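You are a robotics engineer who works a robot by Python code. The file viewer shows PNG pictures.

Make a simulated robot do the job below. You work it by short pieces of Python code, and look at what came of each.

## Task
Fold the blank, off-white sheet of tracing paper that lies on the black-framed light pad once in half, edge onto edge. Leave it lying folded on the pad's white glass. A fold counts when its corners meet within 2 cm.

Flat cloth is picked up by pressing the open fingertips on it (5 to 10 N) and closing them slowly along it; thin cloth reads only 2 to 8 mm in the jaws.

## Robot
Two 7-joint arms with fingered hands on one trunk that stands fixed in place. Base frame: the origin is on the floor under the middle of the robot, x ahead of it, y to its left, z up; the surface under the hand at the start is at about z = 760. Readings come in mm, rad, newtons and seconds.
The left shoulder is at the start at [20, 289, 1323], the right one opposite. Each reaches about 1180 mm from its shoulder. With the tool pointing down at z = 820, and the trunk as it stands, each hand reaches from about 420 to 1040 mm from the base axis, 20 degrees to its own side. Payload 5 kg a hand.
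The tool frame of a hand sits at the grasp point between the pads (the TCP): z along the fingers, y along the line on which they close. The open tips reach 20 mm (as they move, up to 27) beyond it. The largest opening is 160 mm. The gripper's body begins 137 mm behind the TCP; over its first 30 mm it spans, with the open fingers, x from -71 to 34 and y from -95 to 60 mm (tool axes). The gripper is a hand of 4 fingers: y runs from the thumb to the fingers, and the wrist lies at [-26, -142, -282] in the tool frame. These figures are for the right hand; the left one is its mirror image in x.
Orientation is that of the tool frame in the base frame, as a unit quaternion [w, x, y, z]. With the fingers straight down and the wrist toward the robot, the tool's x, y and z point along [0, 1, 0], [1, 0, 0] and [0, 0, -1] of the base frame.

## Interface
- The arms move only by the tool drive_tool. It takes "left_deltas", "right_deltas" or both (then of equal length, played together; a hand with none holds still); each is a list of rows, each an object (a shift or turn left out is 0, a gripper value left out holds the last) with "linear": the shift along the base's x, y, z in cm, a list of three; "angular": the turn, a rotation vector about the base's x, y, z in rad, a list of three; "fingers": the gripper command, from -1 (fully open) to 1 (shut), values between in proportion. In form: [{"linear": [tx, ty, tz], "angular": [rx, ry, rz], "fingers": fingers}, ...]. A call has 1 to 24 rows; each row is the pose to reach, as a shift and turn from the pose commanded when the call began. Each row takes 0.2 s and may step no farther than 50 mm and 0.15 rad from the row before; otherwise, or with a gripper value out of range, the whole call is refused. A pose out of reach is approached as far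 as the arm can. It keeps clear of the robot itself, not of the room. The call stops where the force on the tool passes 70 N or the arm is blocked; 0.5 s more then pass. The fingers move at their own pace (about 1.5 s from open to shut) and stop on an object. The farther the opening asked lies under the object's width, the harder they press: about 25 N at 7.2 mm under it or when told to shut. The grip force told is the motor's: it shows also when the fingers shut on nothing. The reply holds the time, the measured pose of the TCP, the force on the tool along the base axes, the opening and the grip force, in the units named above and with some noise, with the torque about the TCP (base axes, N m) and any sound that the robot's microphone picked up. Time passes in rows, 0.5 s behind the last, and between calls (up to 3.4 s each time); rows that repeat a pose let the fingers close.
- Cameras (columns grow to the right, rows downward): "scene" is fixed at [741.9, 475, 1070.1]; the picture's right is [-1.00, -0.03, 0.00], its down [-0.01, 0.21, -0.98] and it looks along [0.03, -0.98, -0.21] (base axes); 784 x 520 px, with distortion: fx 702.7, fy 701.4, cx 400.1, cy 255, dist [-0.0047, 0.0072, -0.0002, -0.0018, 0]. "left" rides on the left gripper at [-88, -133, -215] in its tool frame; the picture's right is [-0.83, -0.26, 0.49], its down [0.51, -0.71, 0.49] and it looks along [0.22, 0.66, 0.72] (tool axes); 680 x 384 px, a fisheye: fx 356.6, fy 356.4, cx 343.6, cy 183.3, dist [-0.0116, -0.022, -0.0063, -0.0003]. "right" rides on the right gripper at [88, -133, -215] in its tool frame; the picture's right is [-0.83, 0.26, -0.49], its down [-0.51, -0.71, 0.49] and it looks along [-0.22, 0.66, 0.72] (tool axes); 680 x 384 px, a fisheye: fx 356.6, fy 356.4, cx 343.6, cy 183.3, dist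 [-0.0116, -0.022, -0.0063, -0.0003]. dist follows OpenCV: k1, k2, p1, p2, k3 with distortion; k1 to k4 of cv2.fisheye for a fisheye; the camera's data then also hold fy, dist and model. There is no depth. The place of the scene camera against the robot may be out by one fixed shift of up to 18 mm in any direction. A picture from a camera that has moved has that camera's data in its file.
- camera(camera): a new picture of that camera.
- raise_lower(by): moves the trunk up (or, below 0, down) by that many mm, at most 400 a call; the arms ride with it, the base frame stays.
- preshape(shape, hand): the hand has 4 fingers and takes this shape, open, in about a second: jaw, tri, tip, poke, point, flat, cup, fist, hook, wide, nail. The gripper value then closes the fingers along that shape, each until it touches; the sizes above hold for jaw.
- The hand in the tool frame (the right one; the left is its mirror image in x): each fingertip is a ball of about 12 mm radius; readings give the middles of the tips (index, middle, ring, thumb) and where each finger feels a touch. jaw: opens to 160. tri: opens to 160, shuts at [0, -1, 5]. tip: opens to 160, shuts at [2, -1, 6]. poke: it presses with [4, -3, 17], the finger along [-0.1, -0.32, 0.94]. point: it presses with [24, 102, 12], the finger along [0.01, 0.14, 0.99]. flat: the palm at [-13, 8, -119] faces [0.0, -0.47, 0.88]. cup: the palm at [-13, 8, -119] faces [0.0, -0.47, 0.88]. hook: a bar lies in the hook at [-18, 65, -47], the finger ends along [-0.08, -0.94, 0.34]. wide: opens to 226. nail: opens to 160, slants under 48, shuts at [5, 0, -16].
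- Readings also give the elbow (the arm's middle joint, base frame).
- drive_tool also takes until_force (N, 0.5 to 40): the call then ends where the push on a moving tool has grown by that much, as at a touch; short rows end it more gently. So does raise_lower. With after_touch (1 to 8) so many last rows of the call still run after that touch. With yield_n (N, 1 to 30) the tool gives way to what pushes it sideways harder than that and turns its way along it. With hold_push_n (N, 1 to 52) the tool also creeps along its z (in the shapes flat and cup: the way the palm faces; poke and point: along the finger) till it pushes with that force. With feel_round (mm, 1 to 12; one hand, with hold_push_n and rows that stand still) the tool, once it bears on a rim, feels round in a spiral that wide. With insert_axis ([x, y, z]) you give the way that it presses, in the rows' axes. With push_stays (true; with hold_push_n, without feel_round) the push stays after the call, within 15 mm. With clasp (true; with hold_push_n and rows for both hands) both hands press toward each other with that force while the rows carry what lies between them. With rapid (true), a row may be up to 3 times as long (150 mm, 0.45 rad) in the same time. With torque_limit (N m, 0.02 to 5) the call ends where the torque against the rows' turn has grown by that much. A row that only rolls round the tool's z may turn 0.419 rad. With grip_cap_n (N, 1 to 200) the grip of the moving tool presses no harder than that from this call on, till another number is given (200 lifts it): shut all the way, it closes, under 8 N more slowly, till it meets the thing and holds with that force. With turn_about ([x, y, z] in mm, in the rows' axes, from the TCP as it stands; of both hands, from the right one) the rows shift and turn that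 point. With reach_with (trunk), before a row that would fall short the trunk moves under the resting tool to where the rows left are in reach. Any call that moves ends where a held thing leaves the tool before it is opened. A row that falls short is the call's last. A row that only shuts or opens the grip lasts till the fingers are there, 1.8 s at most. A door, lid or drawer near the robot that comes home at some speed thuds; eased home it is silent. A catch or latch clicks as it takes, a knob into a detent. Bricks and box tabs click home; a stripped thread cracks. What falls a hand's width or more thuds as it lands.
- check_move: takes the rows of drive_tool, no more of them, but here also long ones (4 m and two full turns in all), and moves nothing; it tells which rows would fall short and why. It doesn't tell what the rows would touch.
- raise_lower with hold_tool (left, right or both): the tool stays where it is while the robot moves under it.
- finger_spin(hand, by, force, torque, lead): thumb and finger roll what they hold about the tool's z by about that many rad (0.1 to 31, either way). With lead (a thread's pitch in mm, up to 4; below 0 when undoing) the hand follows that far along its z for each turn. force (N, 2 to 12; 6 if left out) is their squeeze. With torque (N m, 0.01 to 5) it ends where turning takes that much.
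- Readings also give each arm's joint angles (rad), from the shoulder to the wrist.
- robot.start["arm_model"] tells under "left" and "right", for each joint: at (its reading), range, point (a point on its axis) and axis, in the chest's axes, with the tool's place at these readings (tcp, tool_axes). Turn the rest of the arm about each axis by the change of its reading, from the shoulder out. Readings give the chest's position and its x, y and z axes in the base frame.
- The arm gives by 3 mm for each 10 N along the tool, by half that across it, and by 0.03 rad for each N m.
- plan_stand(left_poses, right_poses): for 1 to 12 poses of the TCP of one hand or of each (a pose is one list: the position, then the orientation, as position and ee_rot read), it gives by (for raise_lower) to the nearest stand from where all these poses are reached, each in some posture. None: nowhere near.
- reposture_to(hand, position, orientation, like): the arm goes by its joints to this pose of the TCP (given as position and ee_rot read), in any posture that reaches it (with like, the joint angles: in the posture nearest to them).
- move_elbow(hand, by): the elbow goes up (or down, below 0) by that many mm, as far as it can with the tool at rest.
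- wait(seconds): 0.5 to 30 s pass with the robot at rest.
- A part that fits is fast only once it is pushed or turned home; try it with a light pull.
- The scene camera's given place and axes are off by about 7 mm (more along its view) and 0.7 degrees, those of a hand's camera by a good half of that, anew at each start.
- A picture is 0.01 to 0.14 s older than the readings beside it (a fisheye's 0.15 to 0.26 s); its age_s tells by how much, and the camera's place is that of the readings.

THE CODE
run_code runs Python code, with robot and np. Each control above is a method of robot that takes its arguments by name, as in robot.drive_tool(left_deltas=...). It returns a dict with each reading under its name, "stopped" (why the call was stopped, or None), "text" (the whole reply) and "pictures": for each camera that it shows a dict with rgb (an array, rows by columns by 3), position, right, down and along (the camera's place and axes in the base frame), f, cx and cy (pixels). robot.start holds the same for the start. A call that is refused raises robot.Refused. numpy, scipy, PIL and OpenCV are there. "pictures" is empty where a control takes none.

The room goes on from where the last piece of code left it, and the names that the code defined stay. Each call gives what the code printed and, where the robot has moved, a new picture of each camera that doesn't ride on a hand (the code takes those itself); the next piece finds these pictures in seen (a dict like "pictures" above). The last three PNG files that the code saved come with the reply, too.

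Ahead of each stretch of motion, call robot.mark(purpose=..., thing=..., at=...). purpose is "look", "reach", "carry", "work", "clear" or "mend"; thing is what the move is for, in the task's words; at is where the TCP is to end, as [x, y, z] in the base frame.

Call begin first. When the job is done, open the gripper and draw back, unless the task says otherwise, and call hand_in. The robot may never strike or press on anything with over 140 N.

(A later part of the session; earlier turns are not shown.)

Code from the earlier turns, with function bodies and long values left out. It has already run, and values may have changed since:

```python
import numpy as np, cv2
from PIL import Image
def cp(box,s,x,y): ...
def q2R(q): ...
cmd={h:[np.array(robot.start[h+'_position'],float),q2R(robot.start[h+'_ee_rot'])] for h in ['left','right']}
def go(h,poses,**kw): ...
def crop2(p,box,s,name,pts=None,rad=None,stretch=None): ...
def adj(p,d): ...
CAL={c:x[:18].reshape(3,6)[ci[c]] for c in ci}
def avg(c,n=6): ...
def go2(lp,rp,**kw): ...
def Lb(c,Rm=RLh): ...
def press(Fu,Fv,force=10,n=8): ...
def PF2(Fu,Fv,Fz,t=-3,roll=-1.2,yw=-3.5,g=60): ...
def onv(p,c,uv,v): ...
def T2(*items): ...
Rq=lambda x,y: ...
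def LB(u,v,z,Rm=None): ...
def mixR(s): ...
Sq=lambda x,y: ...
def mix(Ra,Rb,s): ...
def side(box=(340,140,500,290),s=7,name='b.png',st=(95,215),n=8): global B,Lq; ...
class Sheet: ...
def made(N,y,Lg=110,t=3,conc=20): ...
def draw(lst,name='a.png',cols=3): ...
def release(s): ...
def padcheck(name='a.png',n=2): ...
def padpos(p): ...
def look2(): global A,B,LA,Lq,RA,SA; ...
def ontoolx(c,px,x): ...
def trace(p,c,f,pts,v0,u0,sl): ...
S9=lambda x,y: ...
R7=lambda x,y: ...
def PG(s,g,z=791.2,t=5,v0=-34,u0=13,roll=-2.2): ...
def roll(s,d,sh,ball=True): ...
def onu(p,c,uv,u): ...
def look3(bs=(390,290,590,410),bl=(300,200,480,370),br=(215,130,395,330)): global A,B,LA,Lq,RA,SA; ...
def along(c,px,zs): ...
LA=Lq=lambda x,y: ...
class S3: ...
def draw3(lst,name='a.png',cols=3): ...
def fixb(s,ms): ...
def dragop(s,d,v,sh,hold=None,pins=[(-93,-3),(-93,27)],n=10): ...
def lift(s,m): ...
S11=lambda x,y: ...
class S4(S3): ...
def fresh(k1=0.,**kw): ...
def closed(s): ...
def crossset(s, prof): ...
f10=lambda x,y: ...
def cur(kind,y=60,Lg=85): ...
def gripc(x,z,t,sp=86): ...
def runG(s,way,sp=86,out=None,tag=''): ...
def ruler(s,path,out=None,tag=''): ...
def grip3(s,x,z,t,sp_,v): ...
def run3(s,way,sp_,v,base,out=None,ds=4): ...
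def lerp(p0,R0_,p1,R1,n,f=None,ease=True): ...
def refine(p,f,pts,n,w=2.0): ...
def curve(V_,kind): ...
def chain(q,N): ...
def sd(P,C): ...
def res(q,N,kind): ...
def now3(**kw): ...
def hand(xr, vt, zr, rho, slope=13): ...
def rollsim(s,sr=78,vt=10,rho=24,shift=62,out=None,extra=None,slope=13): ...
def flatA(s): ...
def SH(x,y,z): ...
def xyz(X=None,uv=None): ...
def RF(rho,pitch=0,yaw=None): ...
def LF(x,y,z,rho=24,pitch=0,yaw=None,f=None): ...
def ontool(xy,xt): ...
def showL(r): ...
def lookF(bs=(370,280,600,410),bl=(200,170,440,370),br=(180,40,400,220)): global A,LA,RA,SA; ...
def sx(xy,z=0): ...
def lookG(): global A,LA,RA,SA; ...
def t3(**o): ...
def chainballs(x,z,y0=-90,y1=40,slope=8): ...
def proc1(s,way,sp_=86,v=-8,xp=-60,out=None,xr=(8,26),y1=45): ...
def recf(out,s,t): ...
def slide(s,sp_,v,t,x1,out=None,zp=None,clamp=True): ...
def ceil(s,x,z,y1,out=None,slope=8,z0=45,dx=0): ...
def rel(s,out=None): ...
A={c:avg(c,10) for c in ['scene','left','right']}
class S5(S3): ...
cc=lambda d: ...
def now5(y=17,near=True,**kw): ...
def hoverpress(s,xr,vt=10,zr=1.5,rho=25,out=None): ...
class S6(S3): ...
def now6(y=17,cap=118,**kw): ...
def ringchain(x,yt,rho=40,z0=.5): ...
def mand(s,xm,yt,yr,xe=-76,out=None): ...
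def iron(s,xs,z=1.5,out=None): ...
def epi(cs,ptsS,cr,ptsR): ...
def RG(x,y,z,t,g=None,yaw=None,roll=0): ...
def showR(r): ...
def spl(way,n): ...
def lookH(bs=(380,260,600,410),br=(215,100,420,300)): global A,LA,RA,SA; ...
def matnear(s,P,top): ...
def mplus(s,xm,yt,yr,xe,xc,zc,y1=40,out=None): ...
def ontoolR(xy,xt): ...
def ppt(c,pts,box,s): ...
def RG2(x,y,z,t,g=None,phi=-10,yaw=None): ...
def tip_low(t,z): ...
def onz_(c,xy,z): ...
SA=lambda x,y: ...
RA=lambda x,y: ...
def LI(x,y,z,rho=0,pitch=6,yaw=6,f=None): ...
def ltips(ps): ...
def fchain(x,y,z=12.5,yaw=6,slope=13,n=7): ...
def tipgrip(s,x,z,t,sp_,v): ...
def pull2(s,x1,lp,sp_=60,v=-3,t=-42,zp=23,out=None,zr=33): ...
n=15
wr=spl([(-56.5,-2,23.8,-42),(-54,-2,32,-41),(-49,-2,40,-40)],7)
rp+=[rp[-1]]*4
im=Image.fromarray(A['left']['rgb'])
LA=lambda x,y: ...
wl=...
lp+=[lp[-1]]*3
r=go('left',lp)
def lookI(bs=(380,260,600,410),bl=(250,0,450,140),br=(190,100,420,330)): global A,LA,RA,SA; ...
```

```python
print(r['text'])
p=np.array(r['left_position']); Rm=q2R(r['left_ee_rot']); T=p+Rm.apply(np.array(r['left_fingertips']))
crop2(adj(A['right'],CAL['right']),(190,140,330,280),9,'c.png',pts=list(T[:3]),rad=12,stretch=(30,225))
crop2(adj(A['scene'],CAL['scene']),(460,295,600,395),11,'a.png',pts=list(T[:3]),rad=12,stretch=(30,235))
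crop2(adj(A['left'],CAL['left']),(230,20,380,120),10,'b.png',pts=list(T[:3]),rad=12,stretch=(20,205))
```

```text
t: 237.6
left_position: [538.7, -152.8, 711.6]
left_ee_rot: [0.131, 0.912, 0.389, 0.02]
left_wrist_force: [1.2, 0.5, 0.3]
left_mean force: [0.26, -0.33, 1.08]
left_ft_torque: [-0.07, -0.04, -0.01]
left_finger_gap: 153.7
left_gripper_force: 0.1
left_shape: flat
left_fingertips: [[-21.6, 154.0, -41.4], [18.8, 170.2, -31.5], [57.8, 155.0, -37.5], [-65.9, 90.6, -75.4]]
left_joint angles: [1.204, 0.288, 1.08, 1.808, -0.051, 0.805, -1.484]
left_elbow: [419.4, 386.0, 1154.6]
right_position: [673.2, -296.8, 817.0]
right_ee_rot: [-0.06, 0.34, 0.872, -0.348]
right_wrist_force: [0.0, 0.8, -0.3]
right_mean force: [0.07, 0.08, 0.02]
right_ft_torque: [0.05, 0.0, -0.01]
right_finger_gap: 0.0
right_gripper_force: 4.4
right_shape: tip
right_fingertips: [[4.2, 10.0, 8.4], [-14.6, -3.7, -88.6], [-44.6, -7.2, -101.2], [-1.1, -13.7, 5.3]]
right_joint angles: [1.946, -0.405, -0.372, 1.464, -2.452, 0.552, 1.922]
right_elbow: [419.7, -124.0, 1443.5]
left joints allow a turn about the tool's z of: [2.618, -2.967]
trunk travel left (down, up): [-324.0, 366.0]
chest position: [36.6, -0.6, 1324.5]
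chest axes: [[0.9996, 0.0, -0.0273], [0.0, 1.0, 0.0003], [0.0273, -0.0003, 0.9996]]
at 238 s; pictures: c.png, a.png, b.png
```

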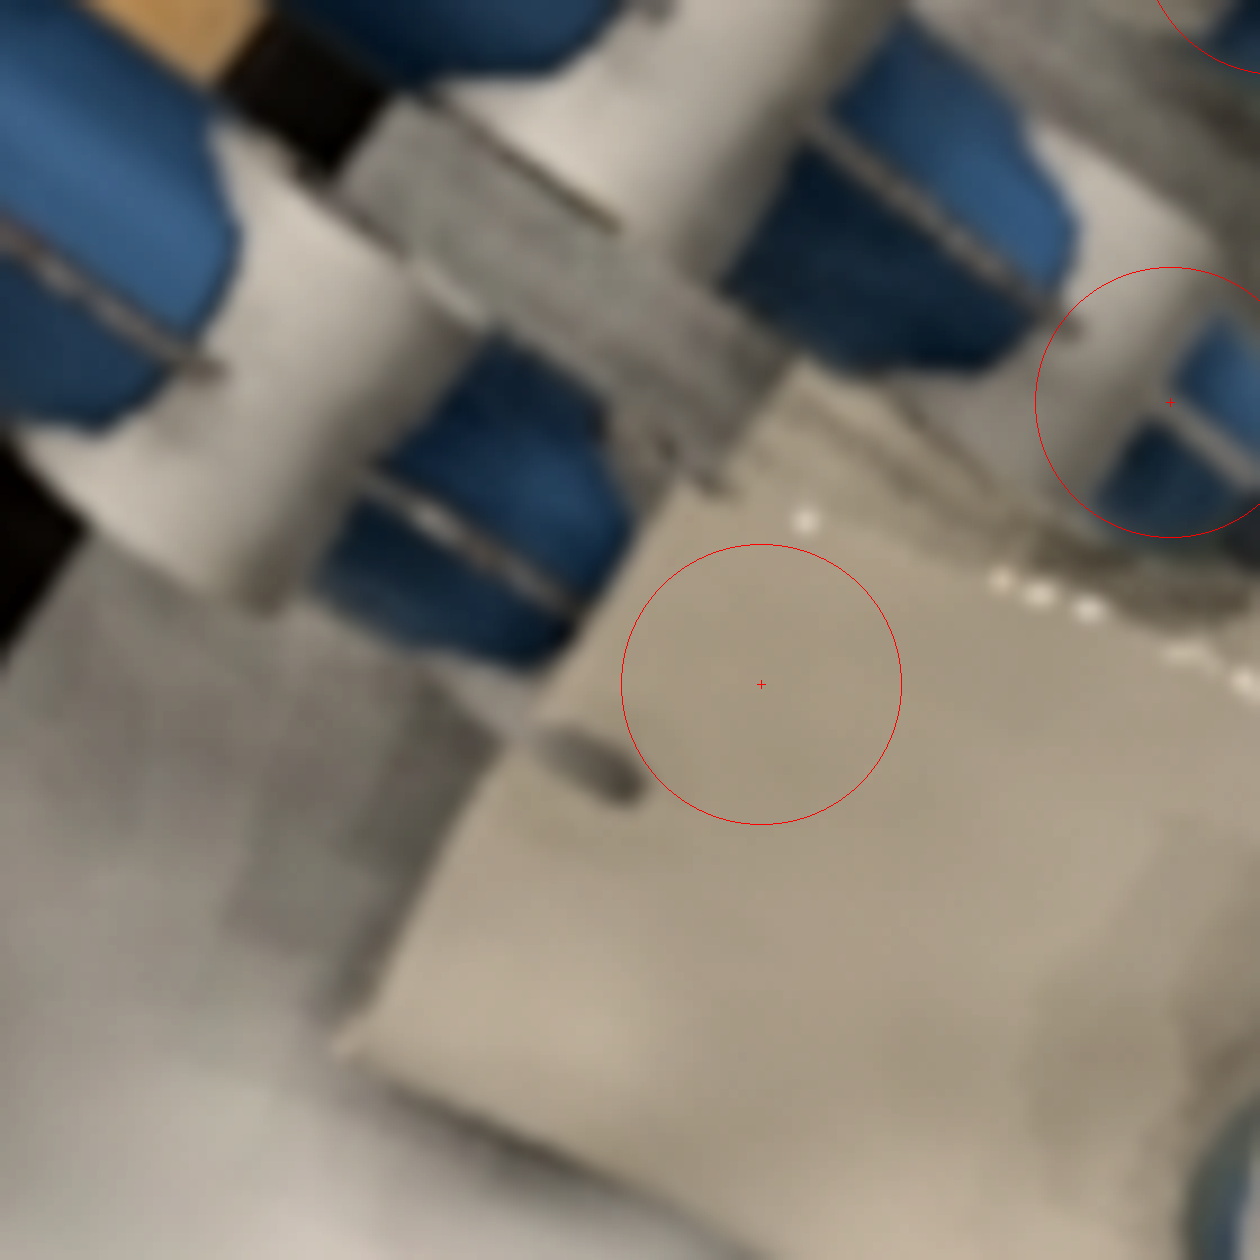

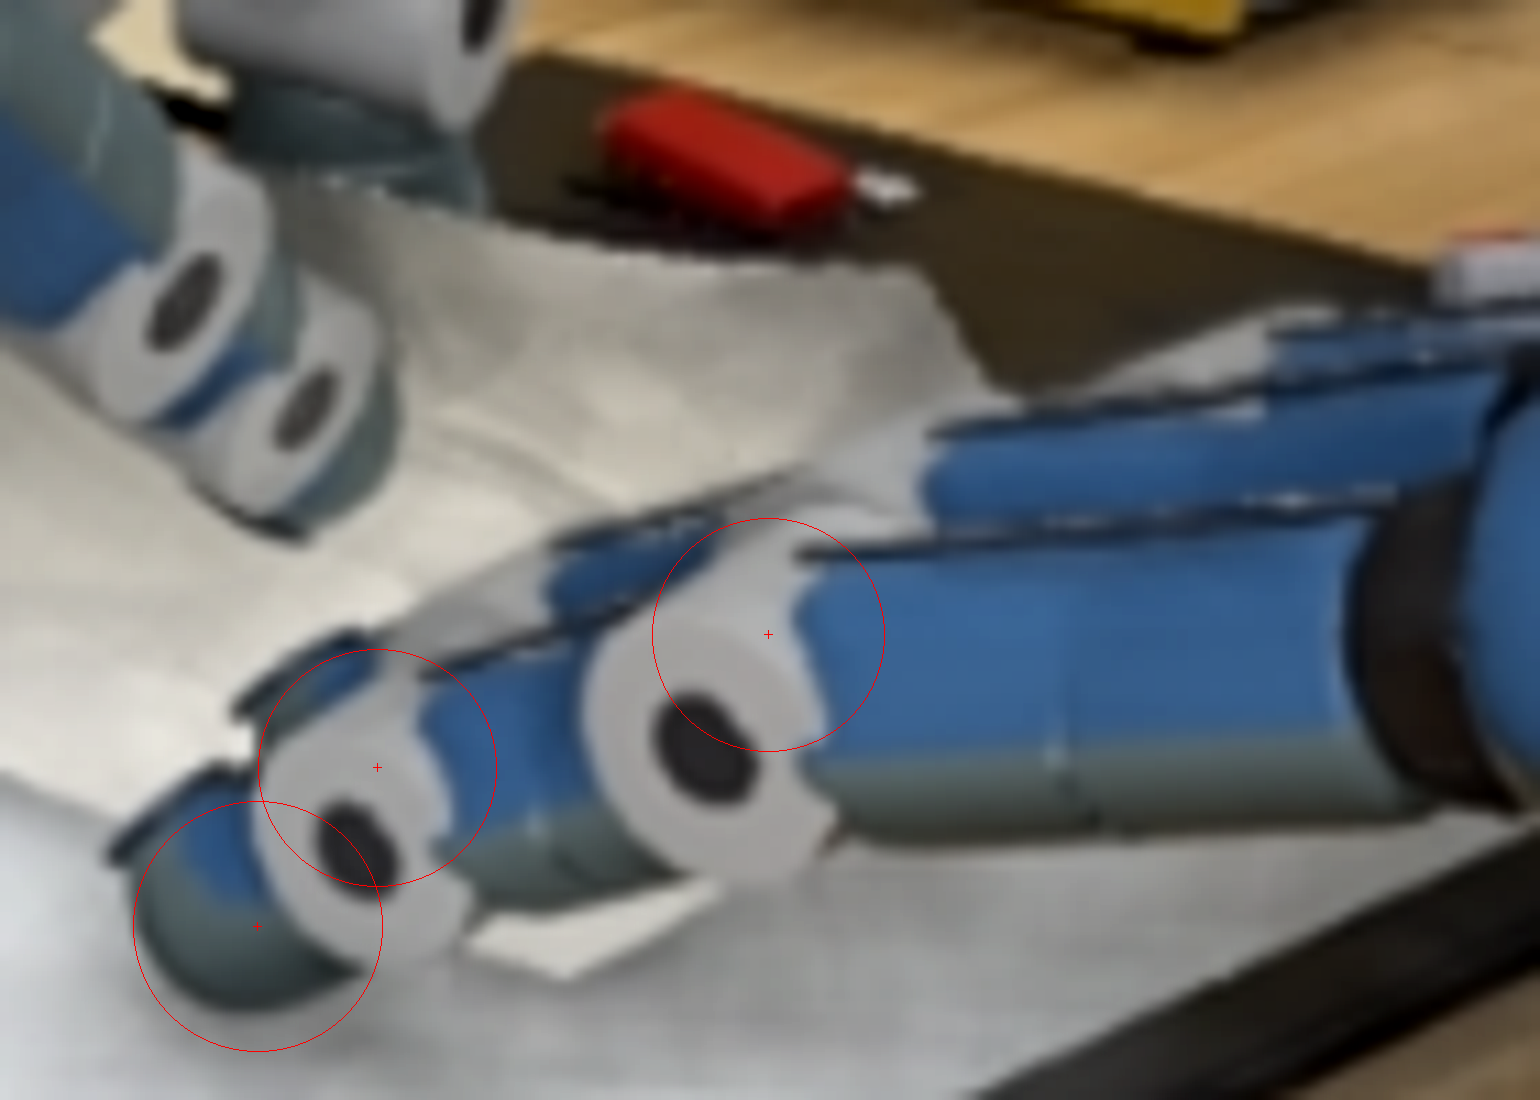

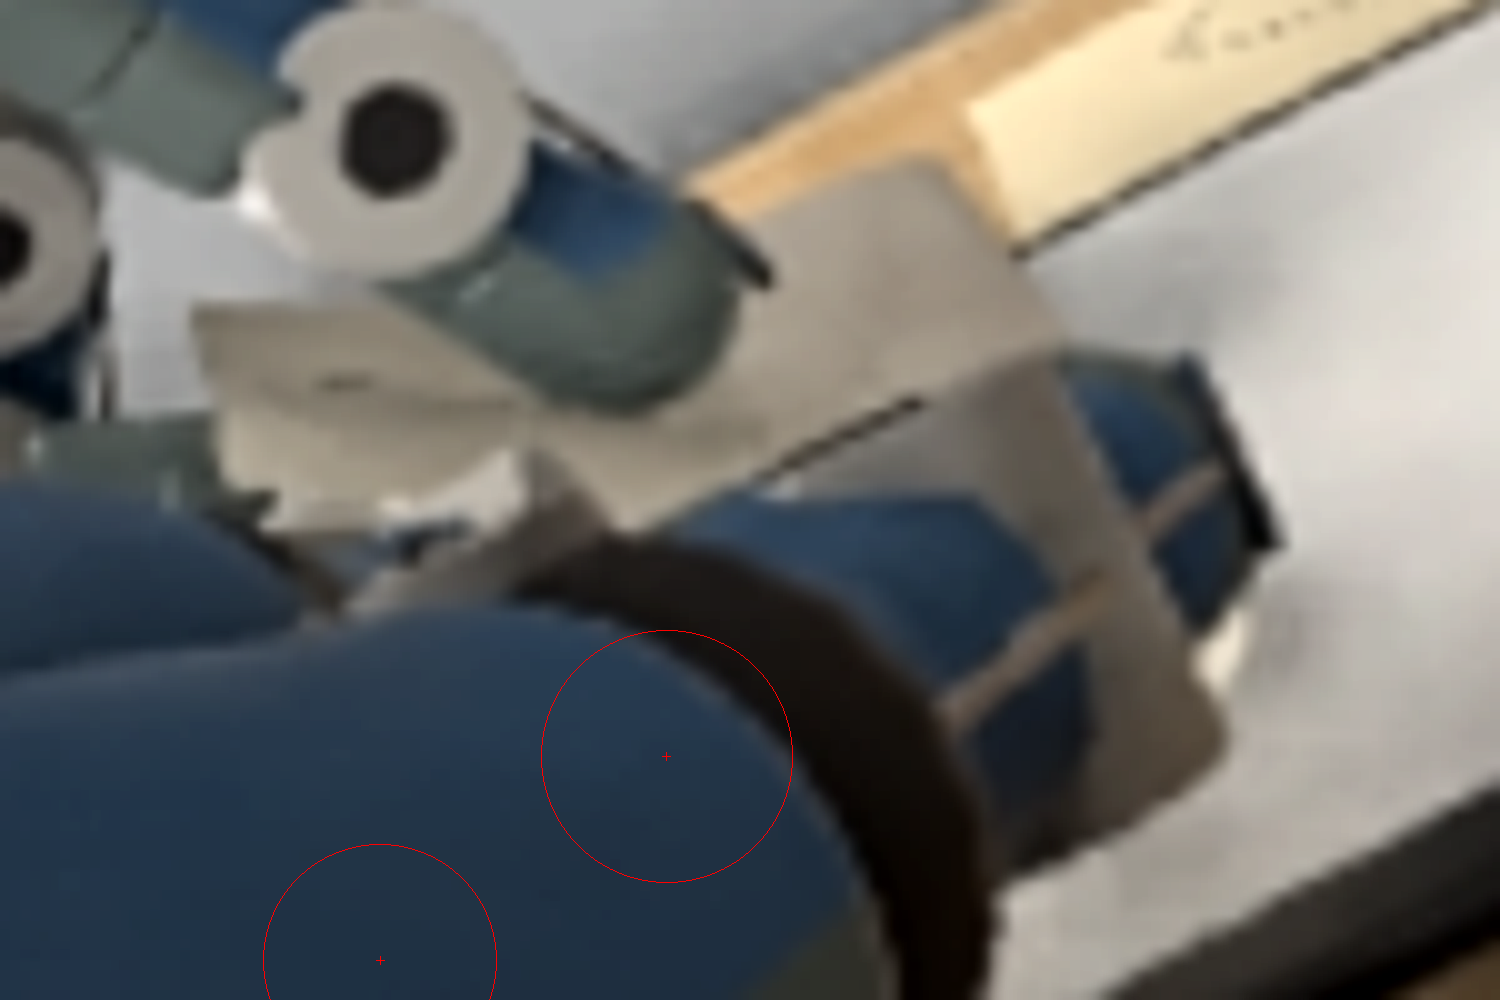

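```python
TL=np.array(r['left_fingertips']); IDX=TL[0]; MID=TL[1]
def LM(x,y,z,rho=0,pitch=14,yaw=0,f=None):
    Rm=RF(rho,pitch,yaw); return (SH(x,y,z)-Rm.apply(MID),Rm,f)
print(ltips((cmd['left'][0],cmd['left'][1])))
for rho in (-6,-8,-10): print(rho,ltips(LM(-81.7,-40.6,9.5,rho)))
m0=xyz(cmd['left'][0]+cmd['left'][1].apply(MID))
wl=spl([(m0[0],m0[1],m0[2],3.5),(m0[0],m0[1],m0[2]-.3,-3),(m0[0],m0[1],9.6,-9)],5)
lp=[LM(*q) for q in wl]; lp+=[lp[-1]]*3
print(ltips(lp[-1]))
r=go('left',lp); showL(r)
lookI()
```

```text
[[-41.1, -56.9, 19.3], [-81.7, -40.4, 11.3], [-120.1, -58.1, 11.1], [4.8, -124.9, 39.5]]
-6 [[-41.0, -58.7, 11.0], [-81.7, -40.6, 9.5], [-120.2, -56.8, 15.6], [4.8, -128.5, 24.1]]
-8 [[-41.1, -59.1, 9.7], [-81.7, -40.6, 9.5], [-120.2, -56.5, 16.9], [4.6, -129.2, 21.2]]
-10 [[-41.3, -59.4, 8.3], [-81.7, -40.6, 9.5], [-120.1, -56.2, 18.2], [4.2, -130.0, 18.4]]
[[-41.2, -59.0, 9.1], [-81.7, -40.4, 9.6], [-120.2, -56.1, 17.7], [4.4, -129.4, 19.9]]
t 240.6 stopped None uvz [  -3.5 -194.3  709.6] F [0.3, -2.0, 2.7] T [-0.29, -0.23, -0.06] gap 0.0 grip 0.1
 tips tool [[-20.2, 154.3, -40.2], [17.6, 169.1, -31.0], [57.8, 155.0, -37.5], [-65.9, 90.6, -75.4]]
 tips uvz [[33.5, -57.1, 784.6], [-4.0, -38.9, 785.2], [-43.9, -52.6, 793.6], [78.4, -129.6, 795.3]]
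  | left_mean force: [-0.36, -0.61, 2.64]
  | right_mean force: [0.2, -0.27, -0.04]
 L tips xyz (index,middle,ring,thumb) [[-43.3, -60.6, 12.0], [-81.3, -43.3, 12.6], [-120.8, -58.0, 21.0], [3.3, -132.0, 22.7]] F [-0.36, -0.61, 2.64]
at 241 s; pictures: scene, a.png, b.png, c.png
```

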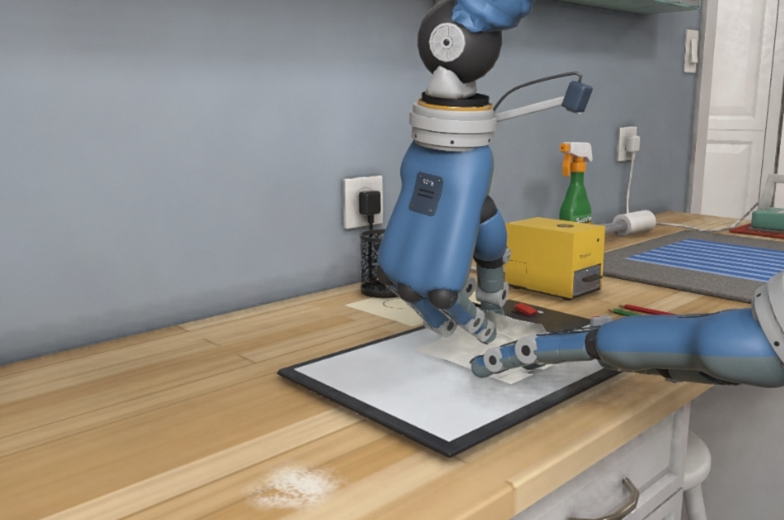

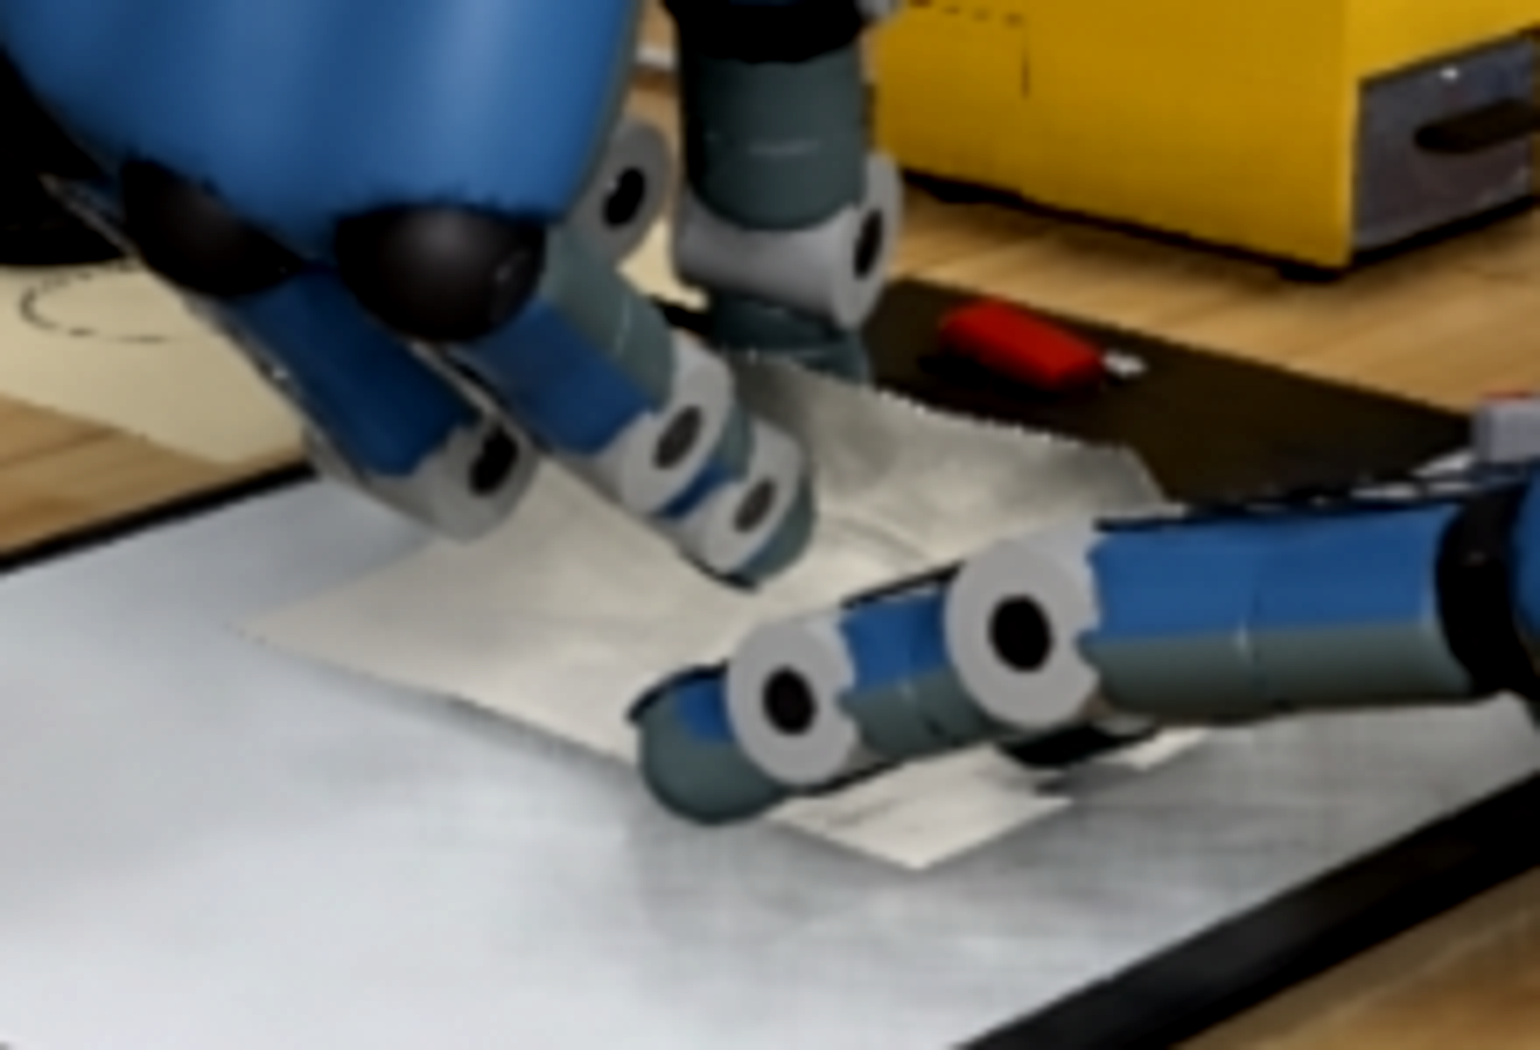

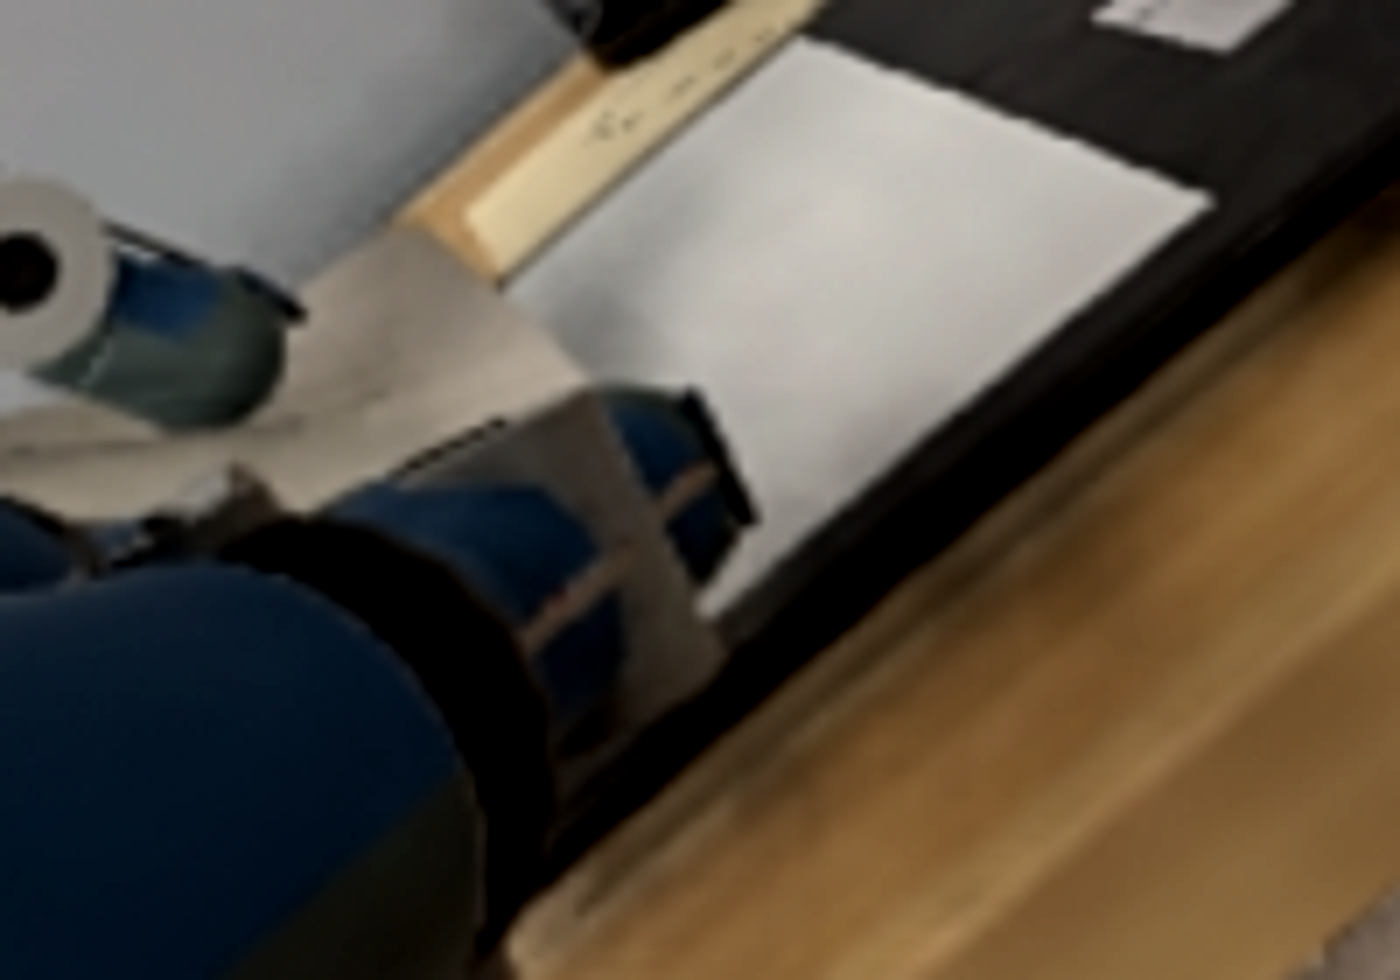

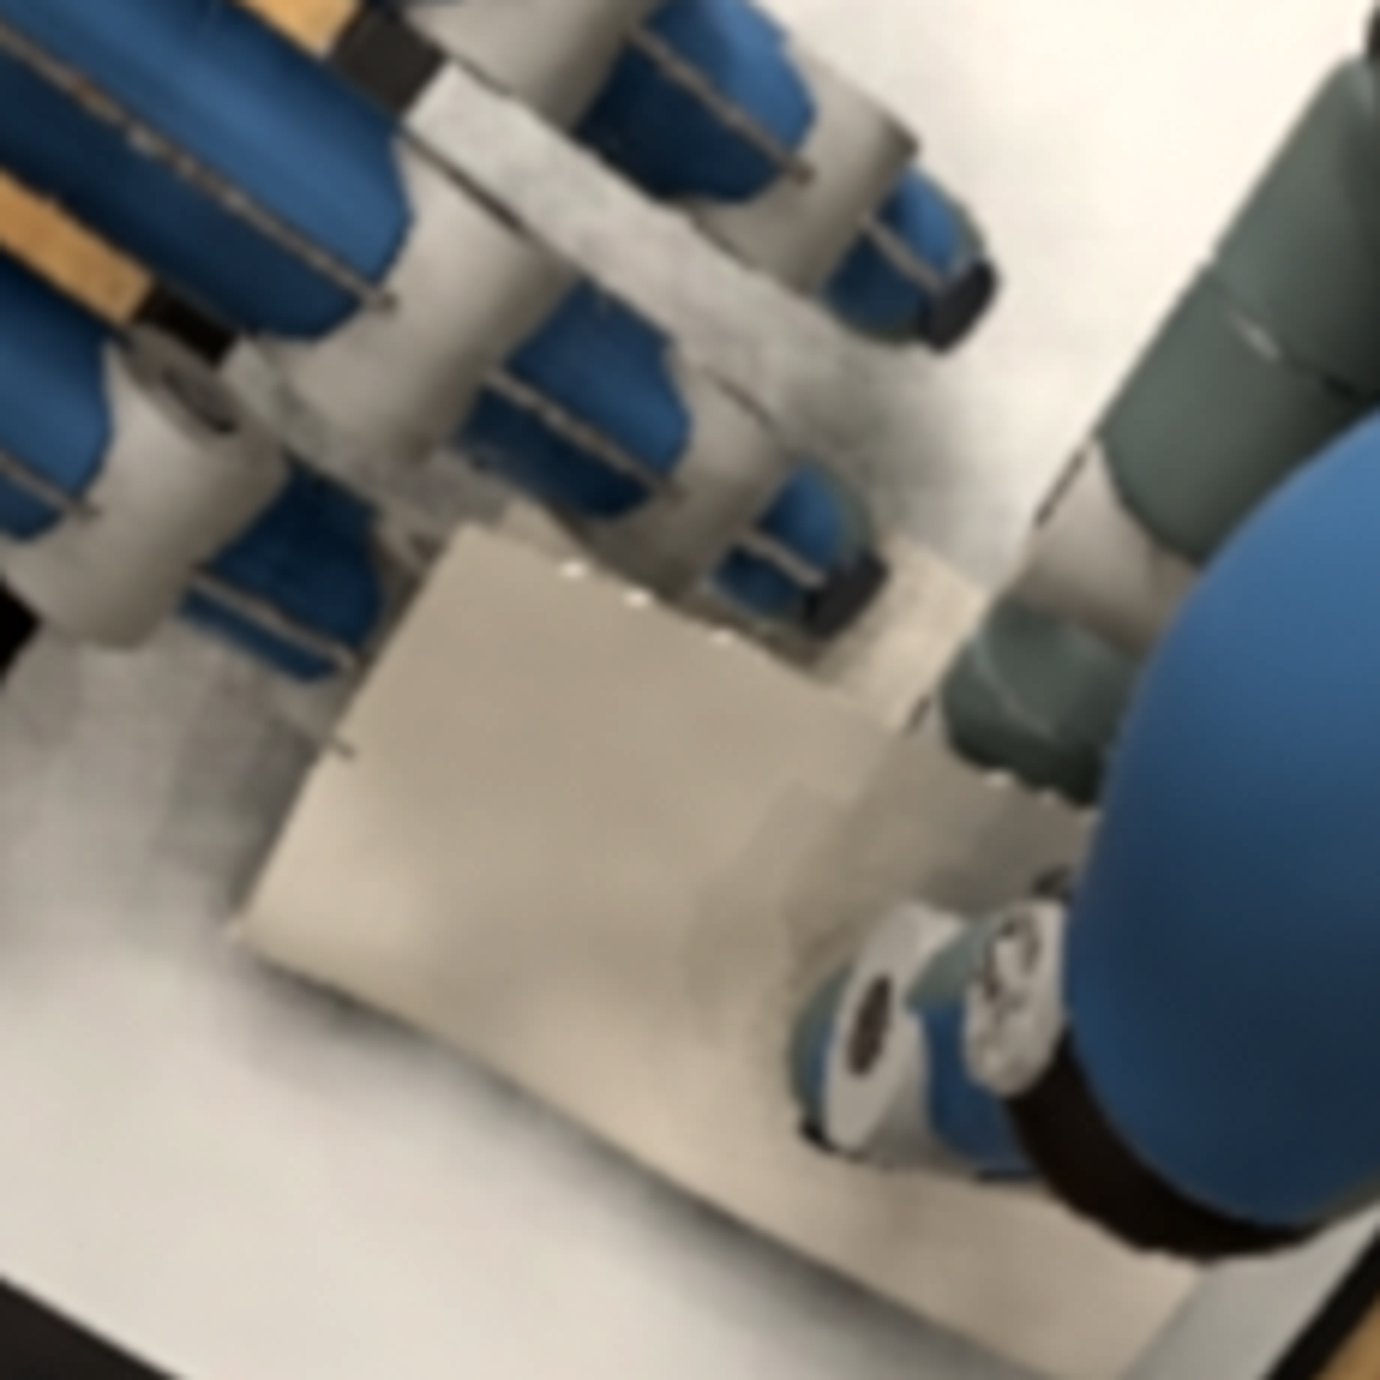

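```python
w=spl([(-49,-2,40,-40),(-58,-2,32.5,-41),(-67,-2,27.8,-42),(-73.5,-2,26.3,-42)],9)
ps=[RG2(*q) for q in w]; ps+= [ps[-1]]*3
robot.mark(purpose='work',thing='fold of the tracing paper',at=[float(v) for v in ps[-1][0]])
r=go('right',ps); showR(r); showL(r)
lookI()
```

```text
t 243.2 stopped None uvz [  1.1   0.9 800.7] F [-0.2, 0.3, 0.2] T [0.02, -0.01, -0.01] gap 0.0 grip 5.6
 tips tool [[4.3, 9.1, 7.7], [-14.6, -3.7, -88.6], [-44.6, -7.2, -101.2], [-1.1, -13.7, 5.3]]
 tips uvz [[-0.1, -1.9, 788.4], [-56.6, 0.9, 869.6], [-65.3, 28.4, 885.1], [14.6, 2.6, 806.2]]
  | left_mean force: [0.45, -1.15, 3.09]
  | left_touch: [[-21.9, 150.3, -27.9], -, -, -]
  | right_mean force: [-0.67, -0.36, -0.11]
 R pinch [-73.6  -2.4  24.1] tips [[-78.3, -6.2, 15.8], [-134.8, -4.8, 97.0], [-144.2, 22.5, 112.5], [-63.7, -1.4, 33.6]] F uvz 0.7 -0.2 -0.1
 L tips xyz (index,middle,ring,thumb) [[-44.5, -61.6, 10.7], [-83.4, -43.0, 12.7], [-120.8, -57.9, 21.2], [3.3, -131.8, 22.9]] F [0.45, -1.15, 3.09]
at 243 s; pictures: scene, a.png, b.png, c.png
```

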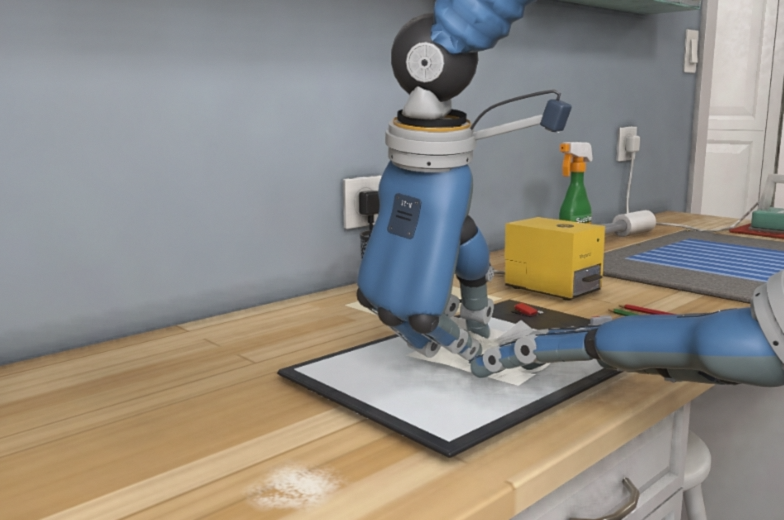

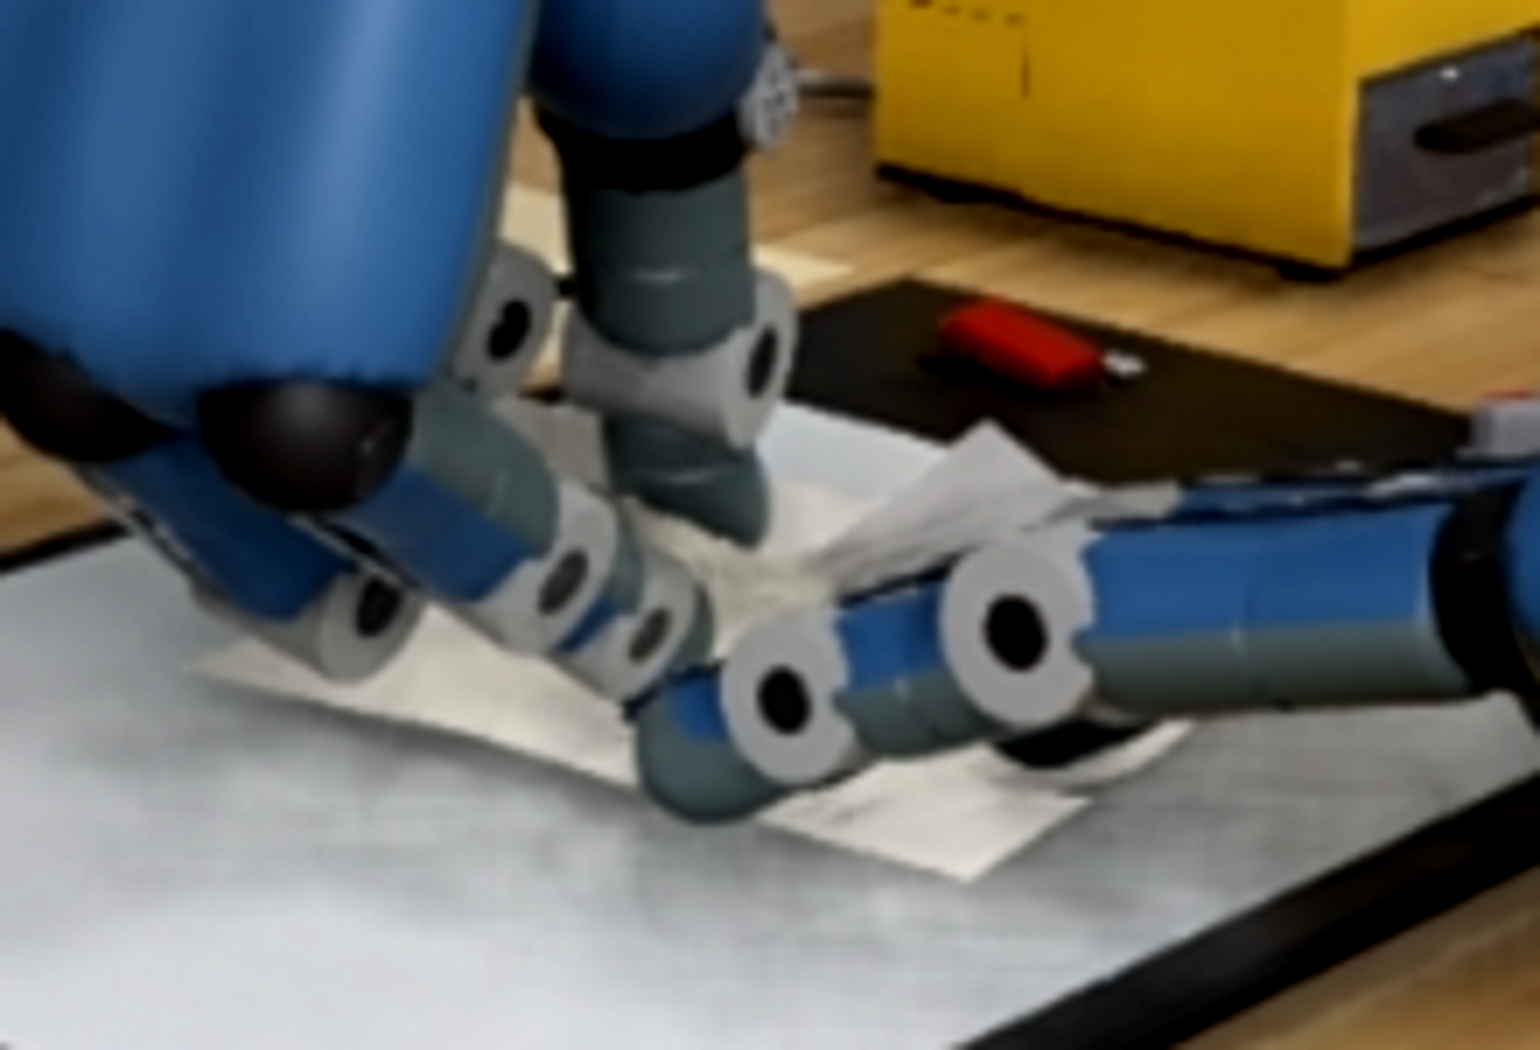

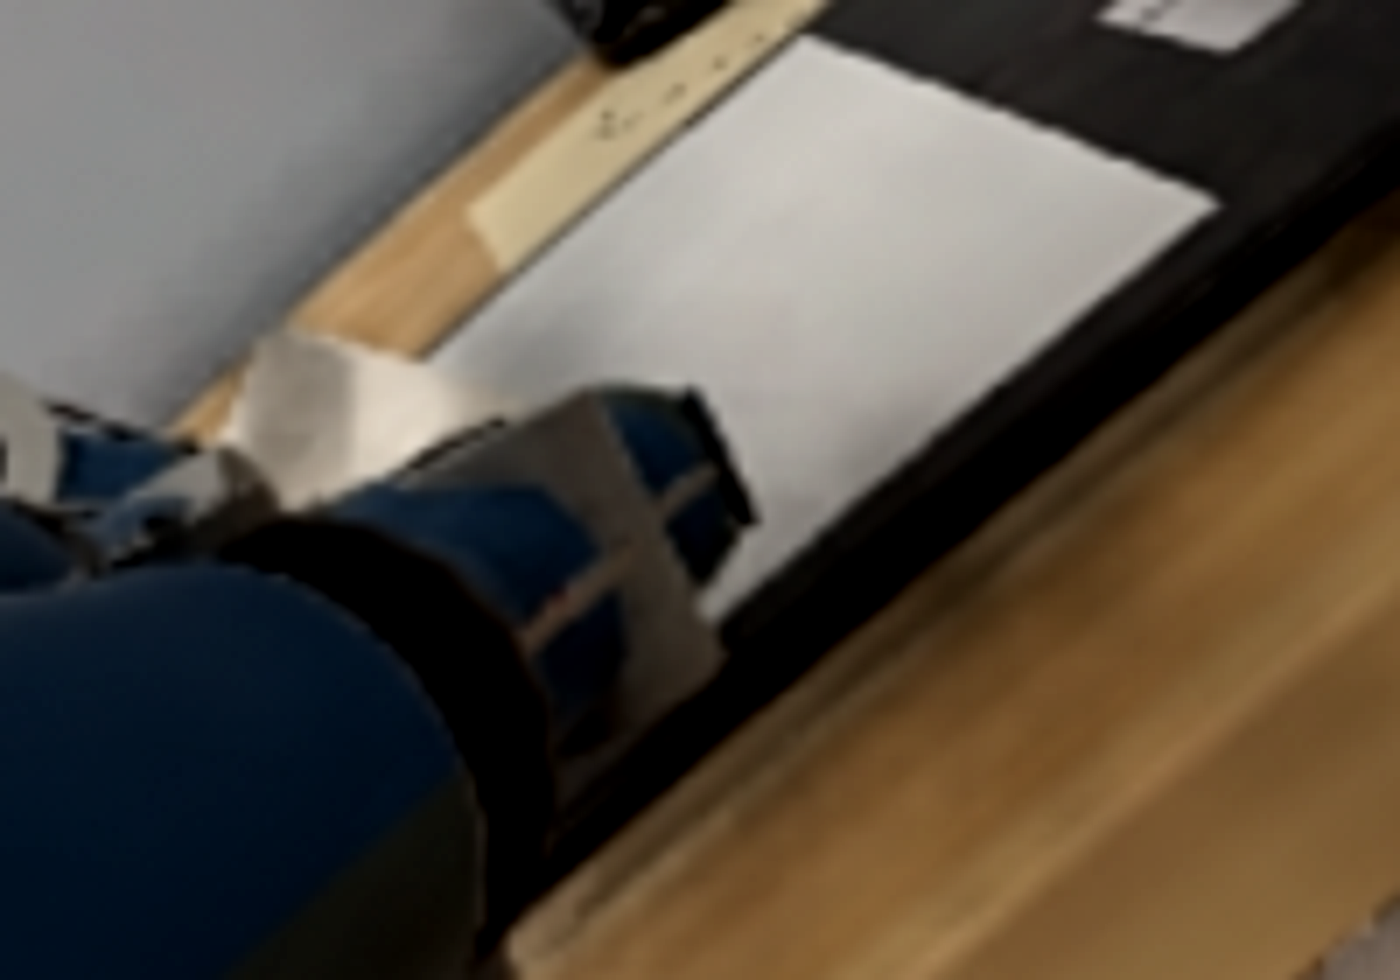

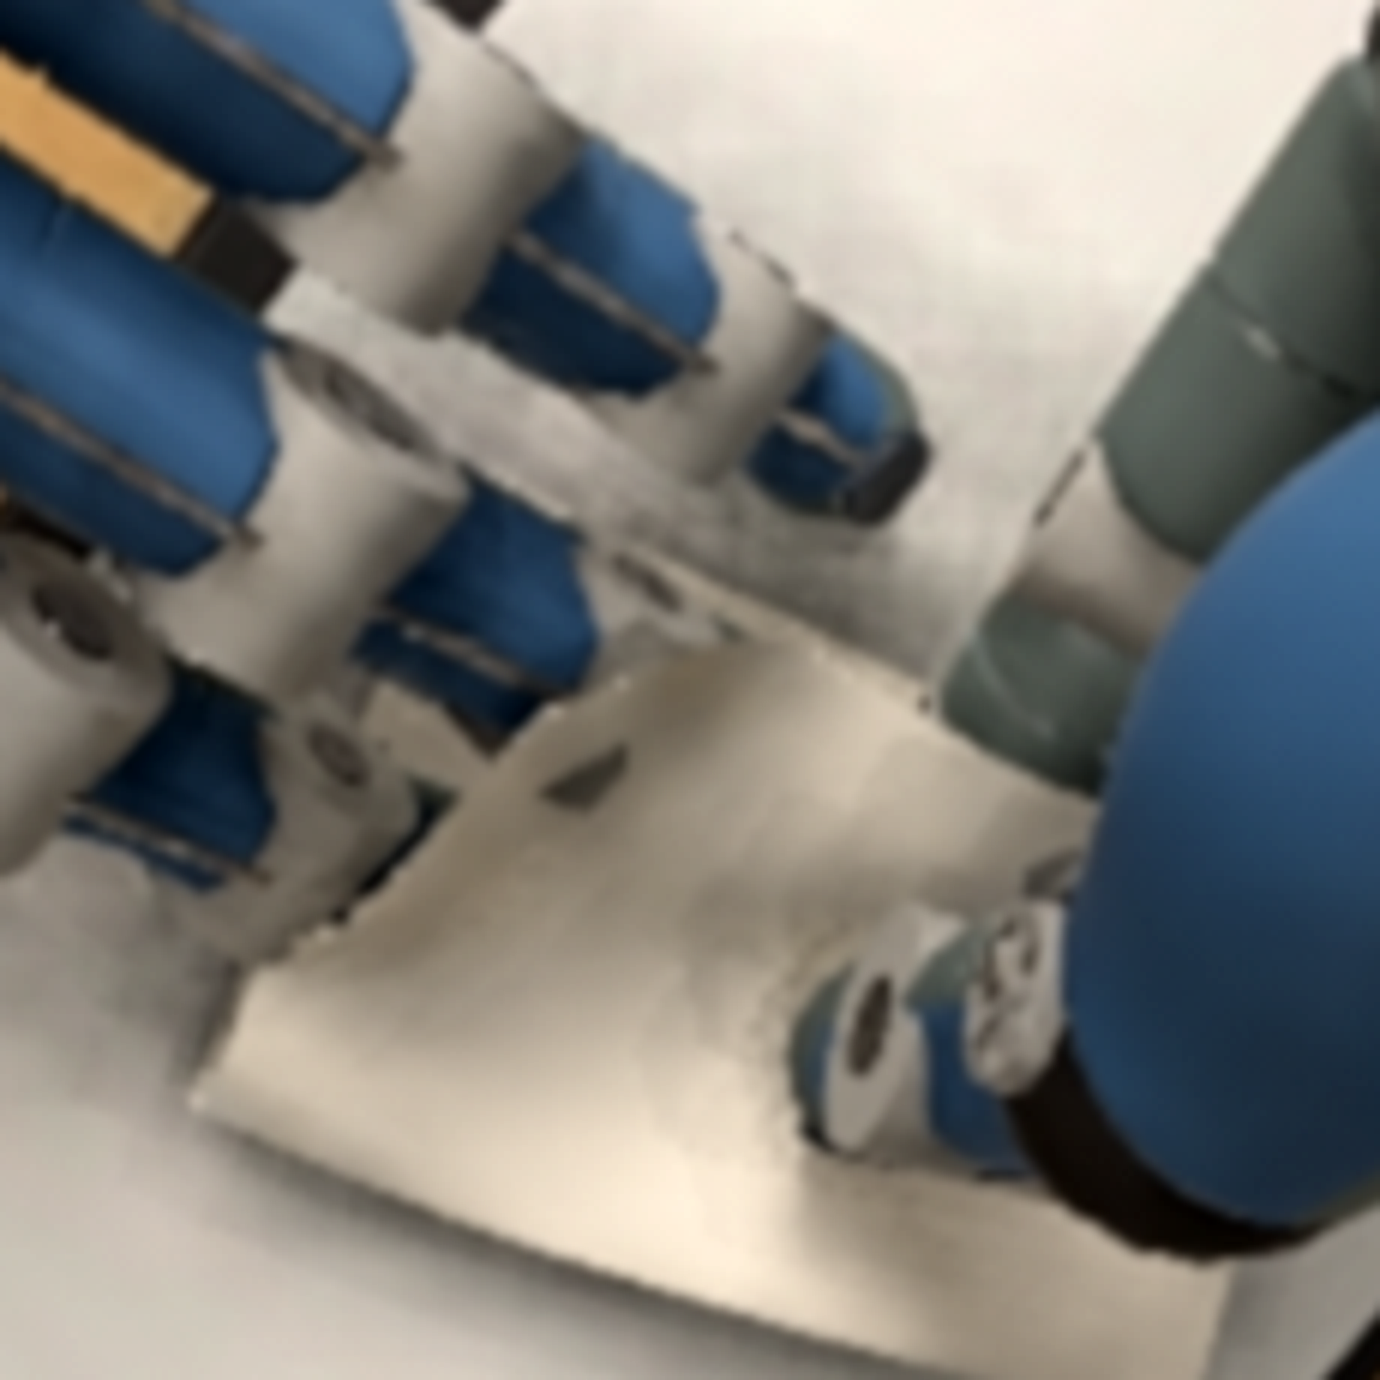

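```python
print('bot corners',sx((965,882),1),sx((965,882),3),sx((182,665),1),sx((182,665),5))
print('bottom edge',[sx(q,2).tolist() for q in [(400,722),(600,778),(800,835)]])
for z in (8,16,24): print('fold',z,[onz_('right',q,z).tolist() for q in [(192,1100),(400,1205),(640,1285),(940,1372)]])
print('flap corner',t3(scene=(992,424),right=(497,765)),t3(scene=(992,424),right=(560,705)),t3(scene=(992,424),left=(290,330)))
epi('scene',[(992,424),(900,492),(810,560)],'right',[(560,705),(625,680),(700,648),(780,643)])
crop2(A['right'],(200,170,440,384),6,'c.png',stretch=(60,235)); RA=lambda x,y:cp((200,170,440,384),6,x,y)
crop2(A['scene'],(440,300,580,395),11,'a.png',stretch=(60,240)); SA=lambda x,y:cp((440,300,580,395),11,x,y)
```

```text
bot corners [-91.2 -82.3   1. ] [-95.  -85.1   3. ] [-113.4   65.5    1. ] [-120.7   57.7    5. ]
bottom edge [[-107.4, 20.1, 2.0], [-101.9, -18.5, 2.0], [-97.0, -55.2, 2.0]]
fold 8 [[2.1, -63.8, 8.0], [-0.5, -31.5, 8.0], [-8.0, 4.5, 8.0], [-18.5, 53.5, 8.0]]
fold 16 [[-1.4, -65.7, 16.0], [-3.9, -34.4, 16.0], [-11.1, 0.4, 16.0], [-21.3, 47.9, 16.0]]
fold 24 [[-4.8, -67.5, 24.0], [-7.2, -37.4, 24.0], [-14.2, -3.5, 24.0], [-24.0, 42.4, 24.0]]
flap corner (array([-71.7, -71.5,  65.6]), [1.5, 1.5]) (array([-79. , -73.3,  68.2]), [1.5, 1.5]) (array([-17.2, -27.9,  43.9]), [0.1, 0.1])
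(560, 705) [[-79.4, -71.1, 64.7]]
(625, 680) [[-84.5, -65.4, 58.4]]
(700, 648) [[-91.1, -58.6, 50.6]]
(780, 643) []
at 243 s; pictures: c.png, a.png
```

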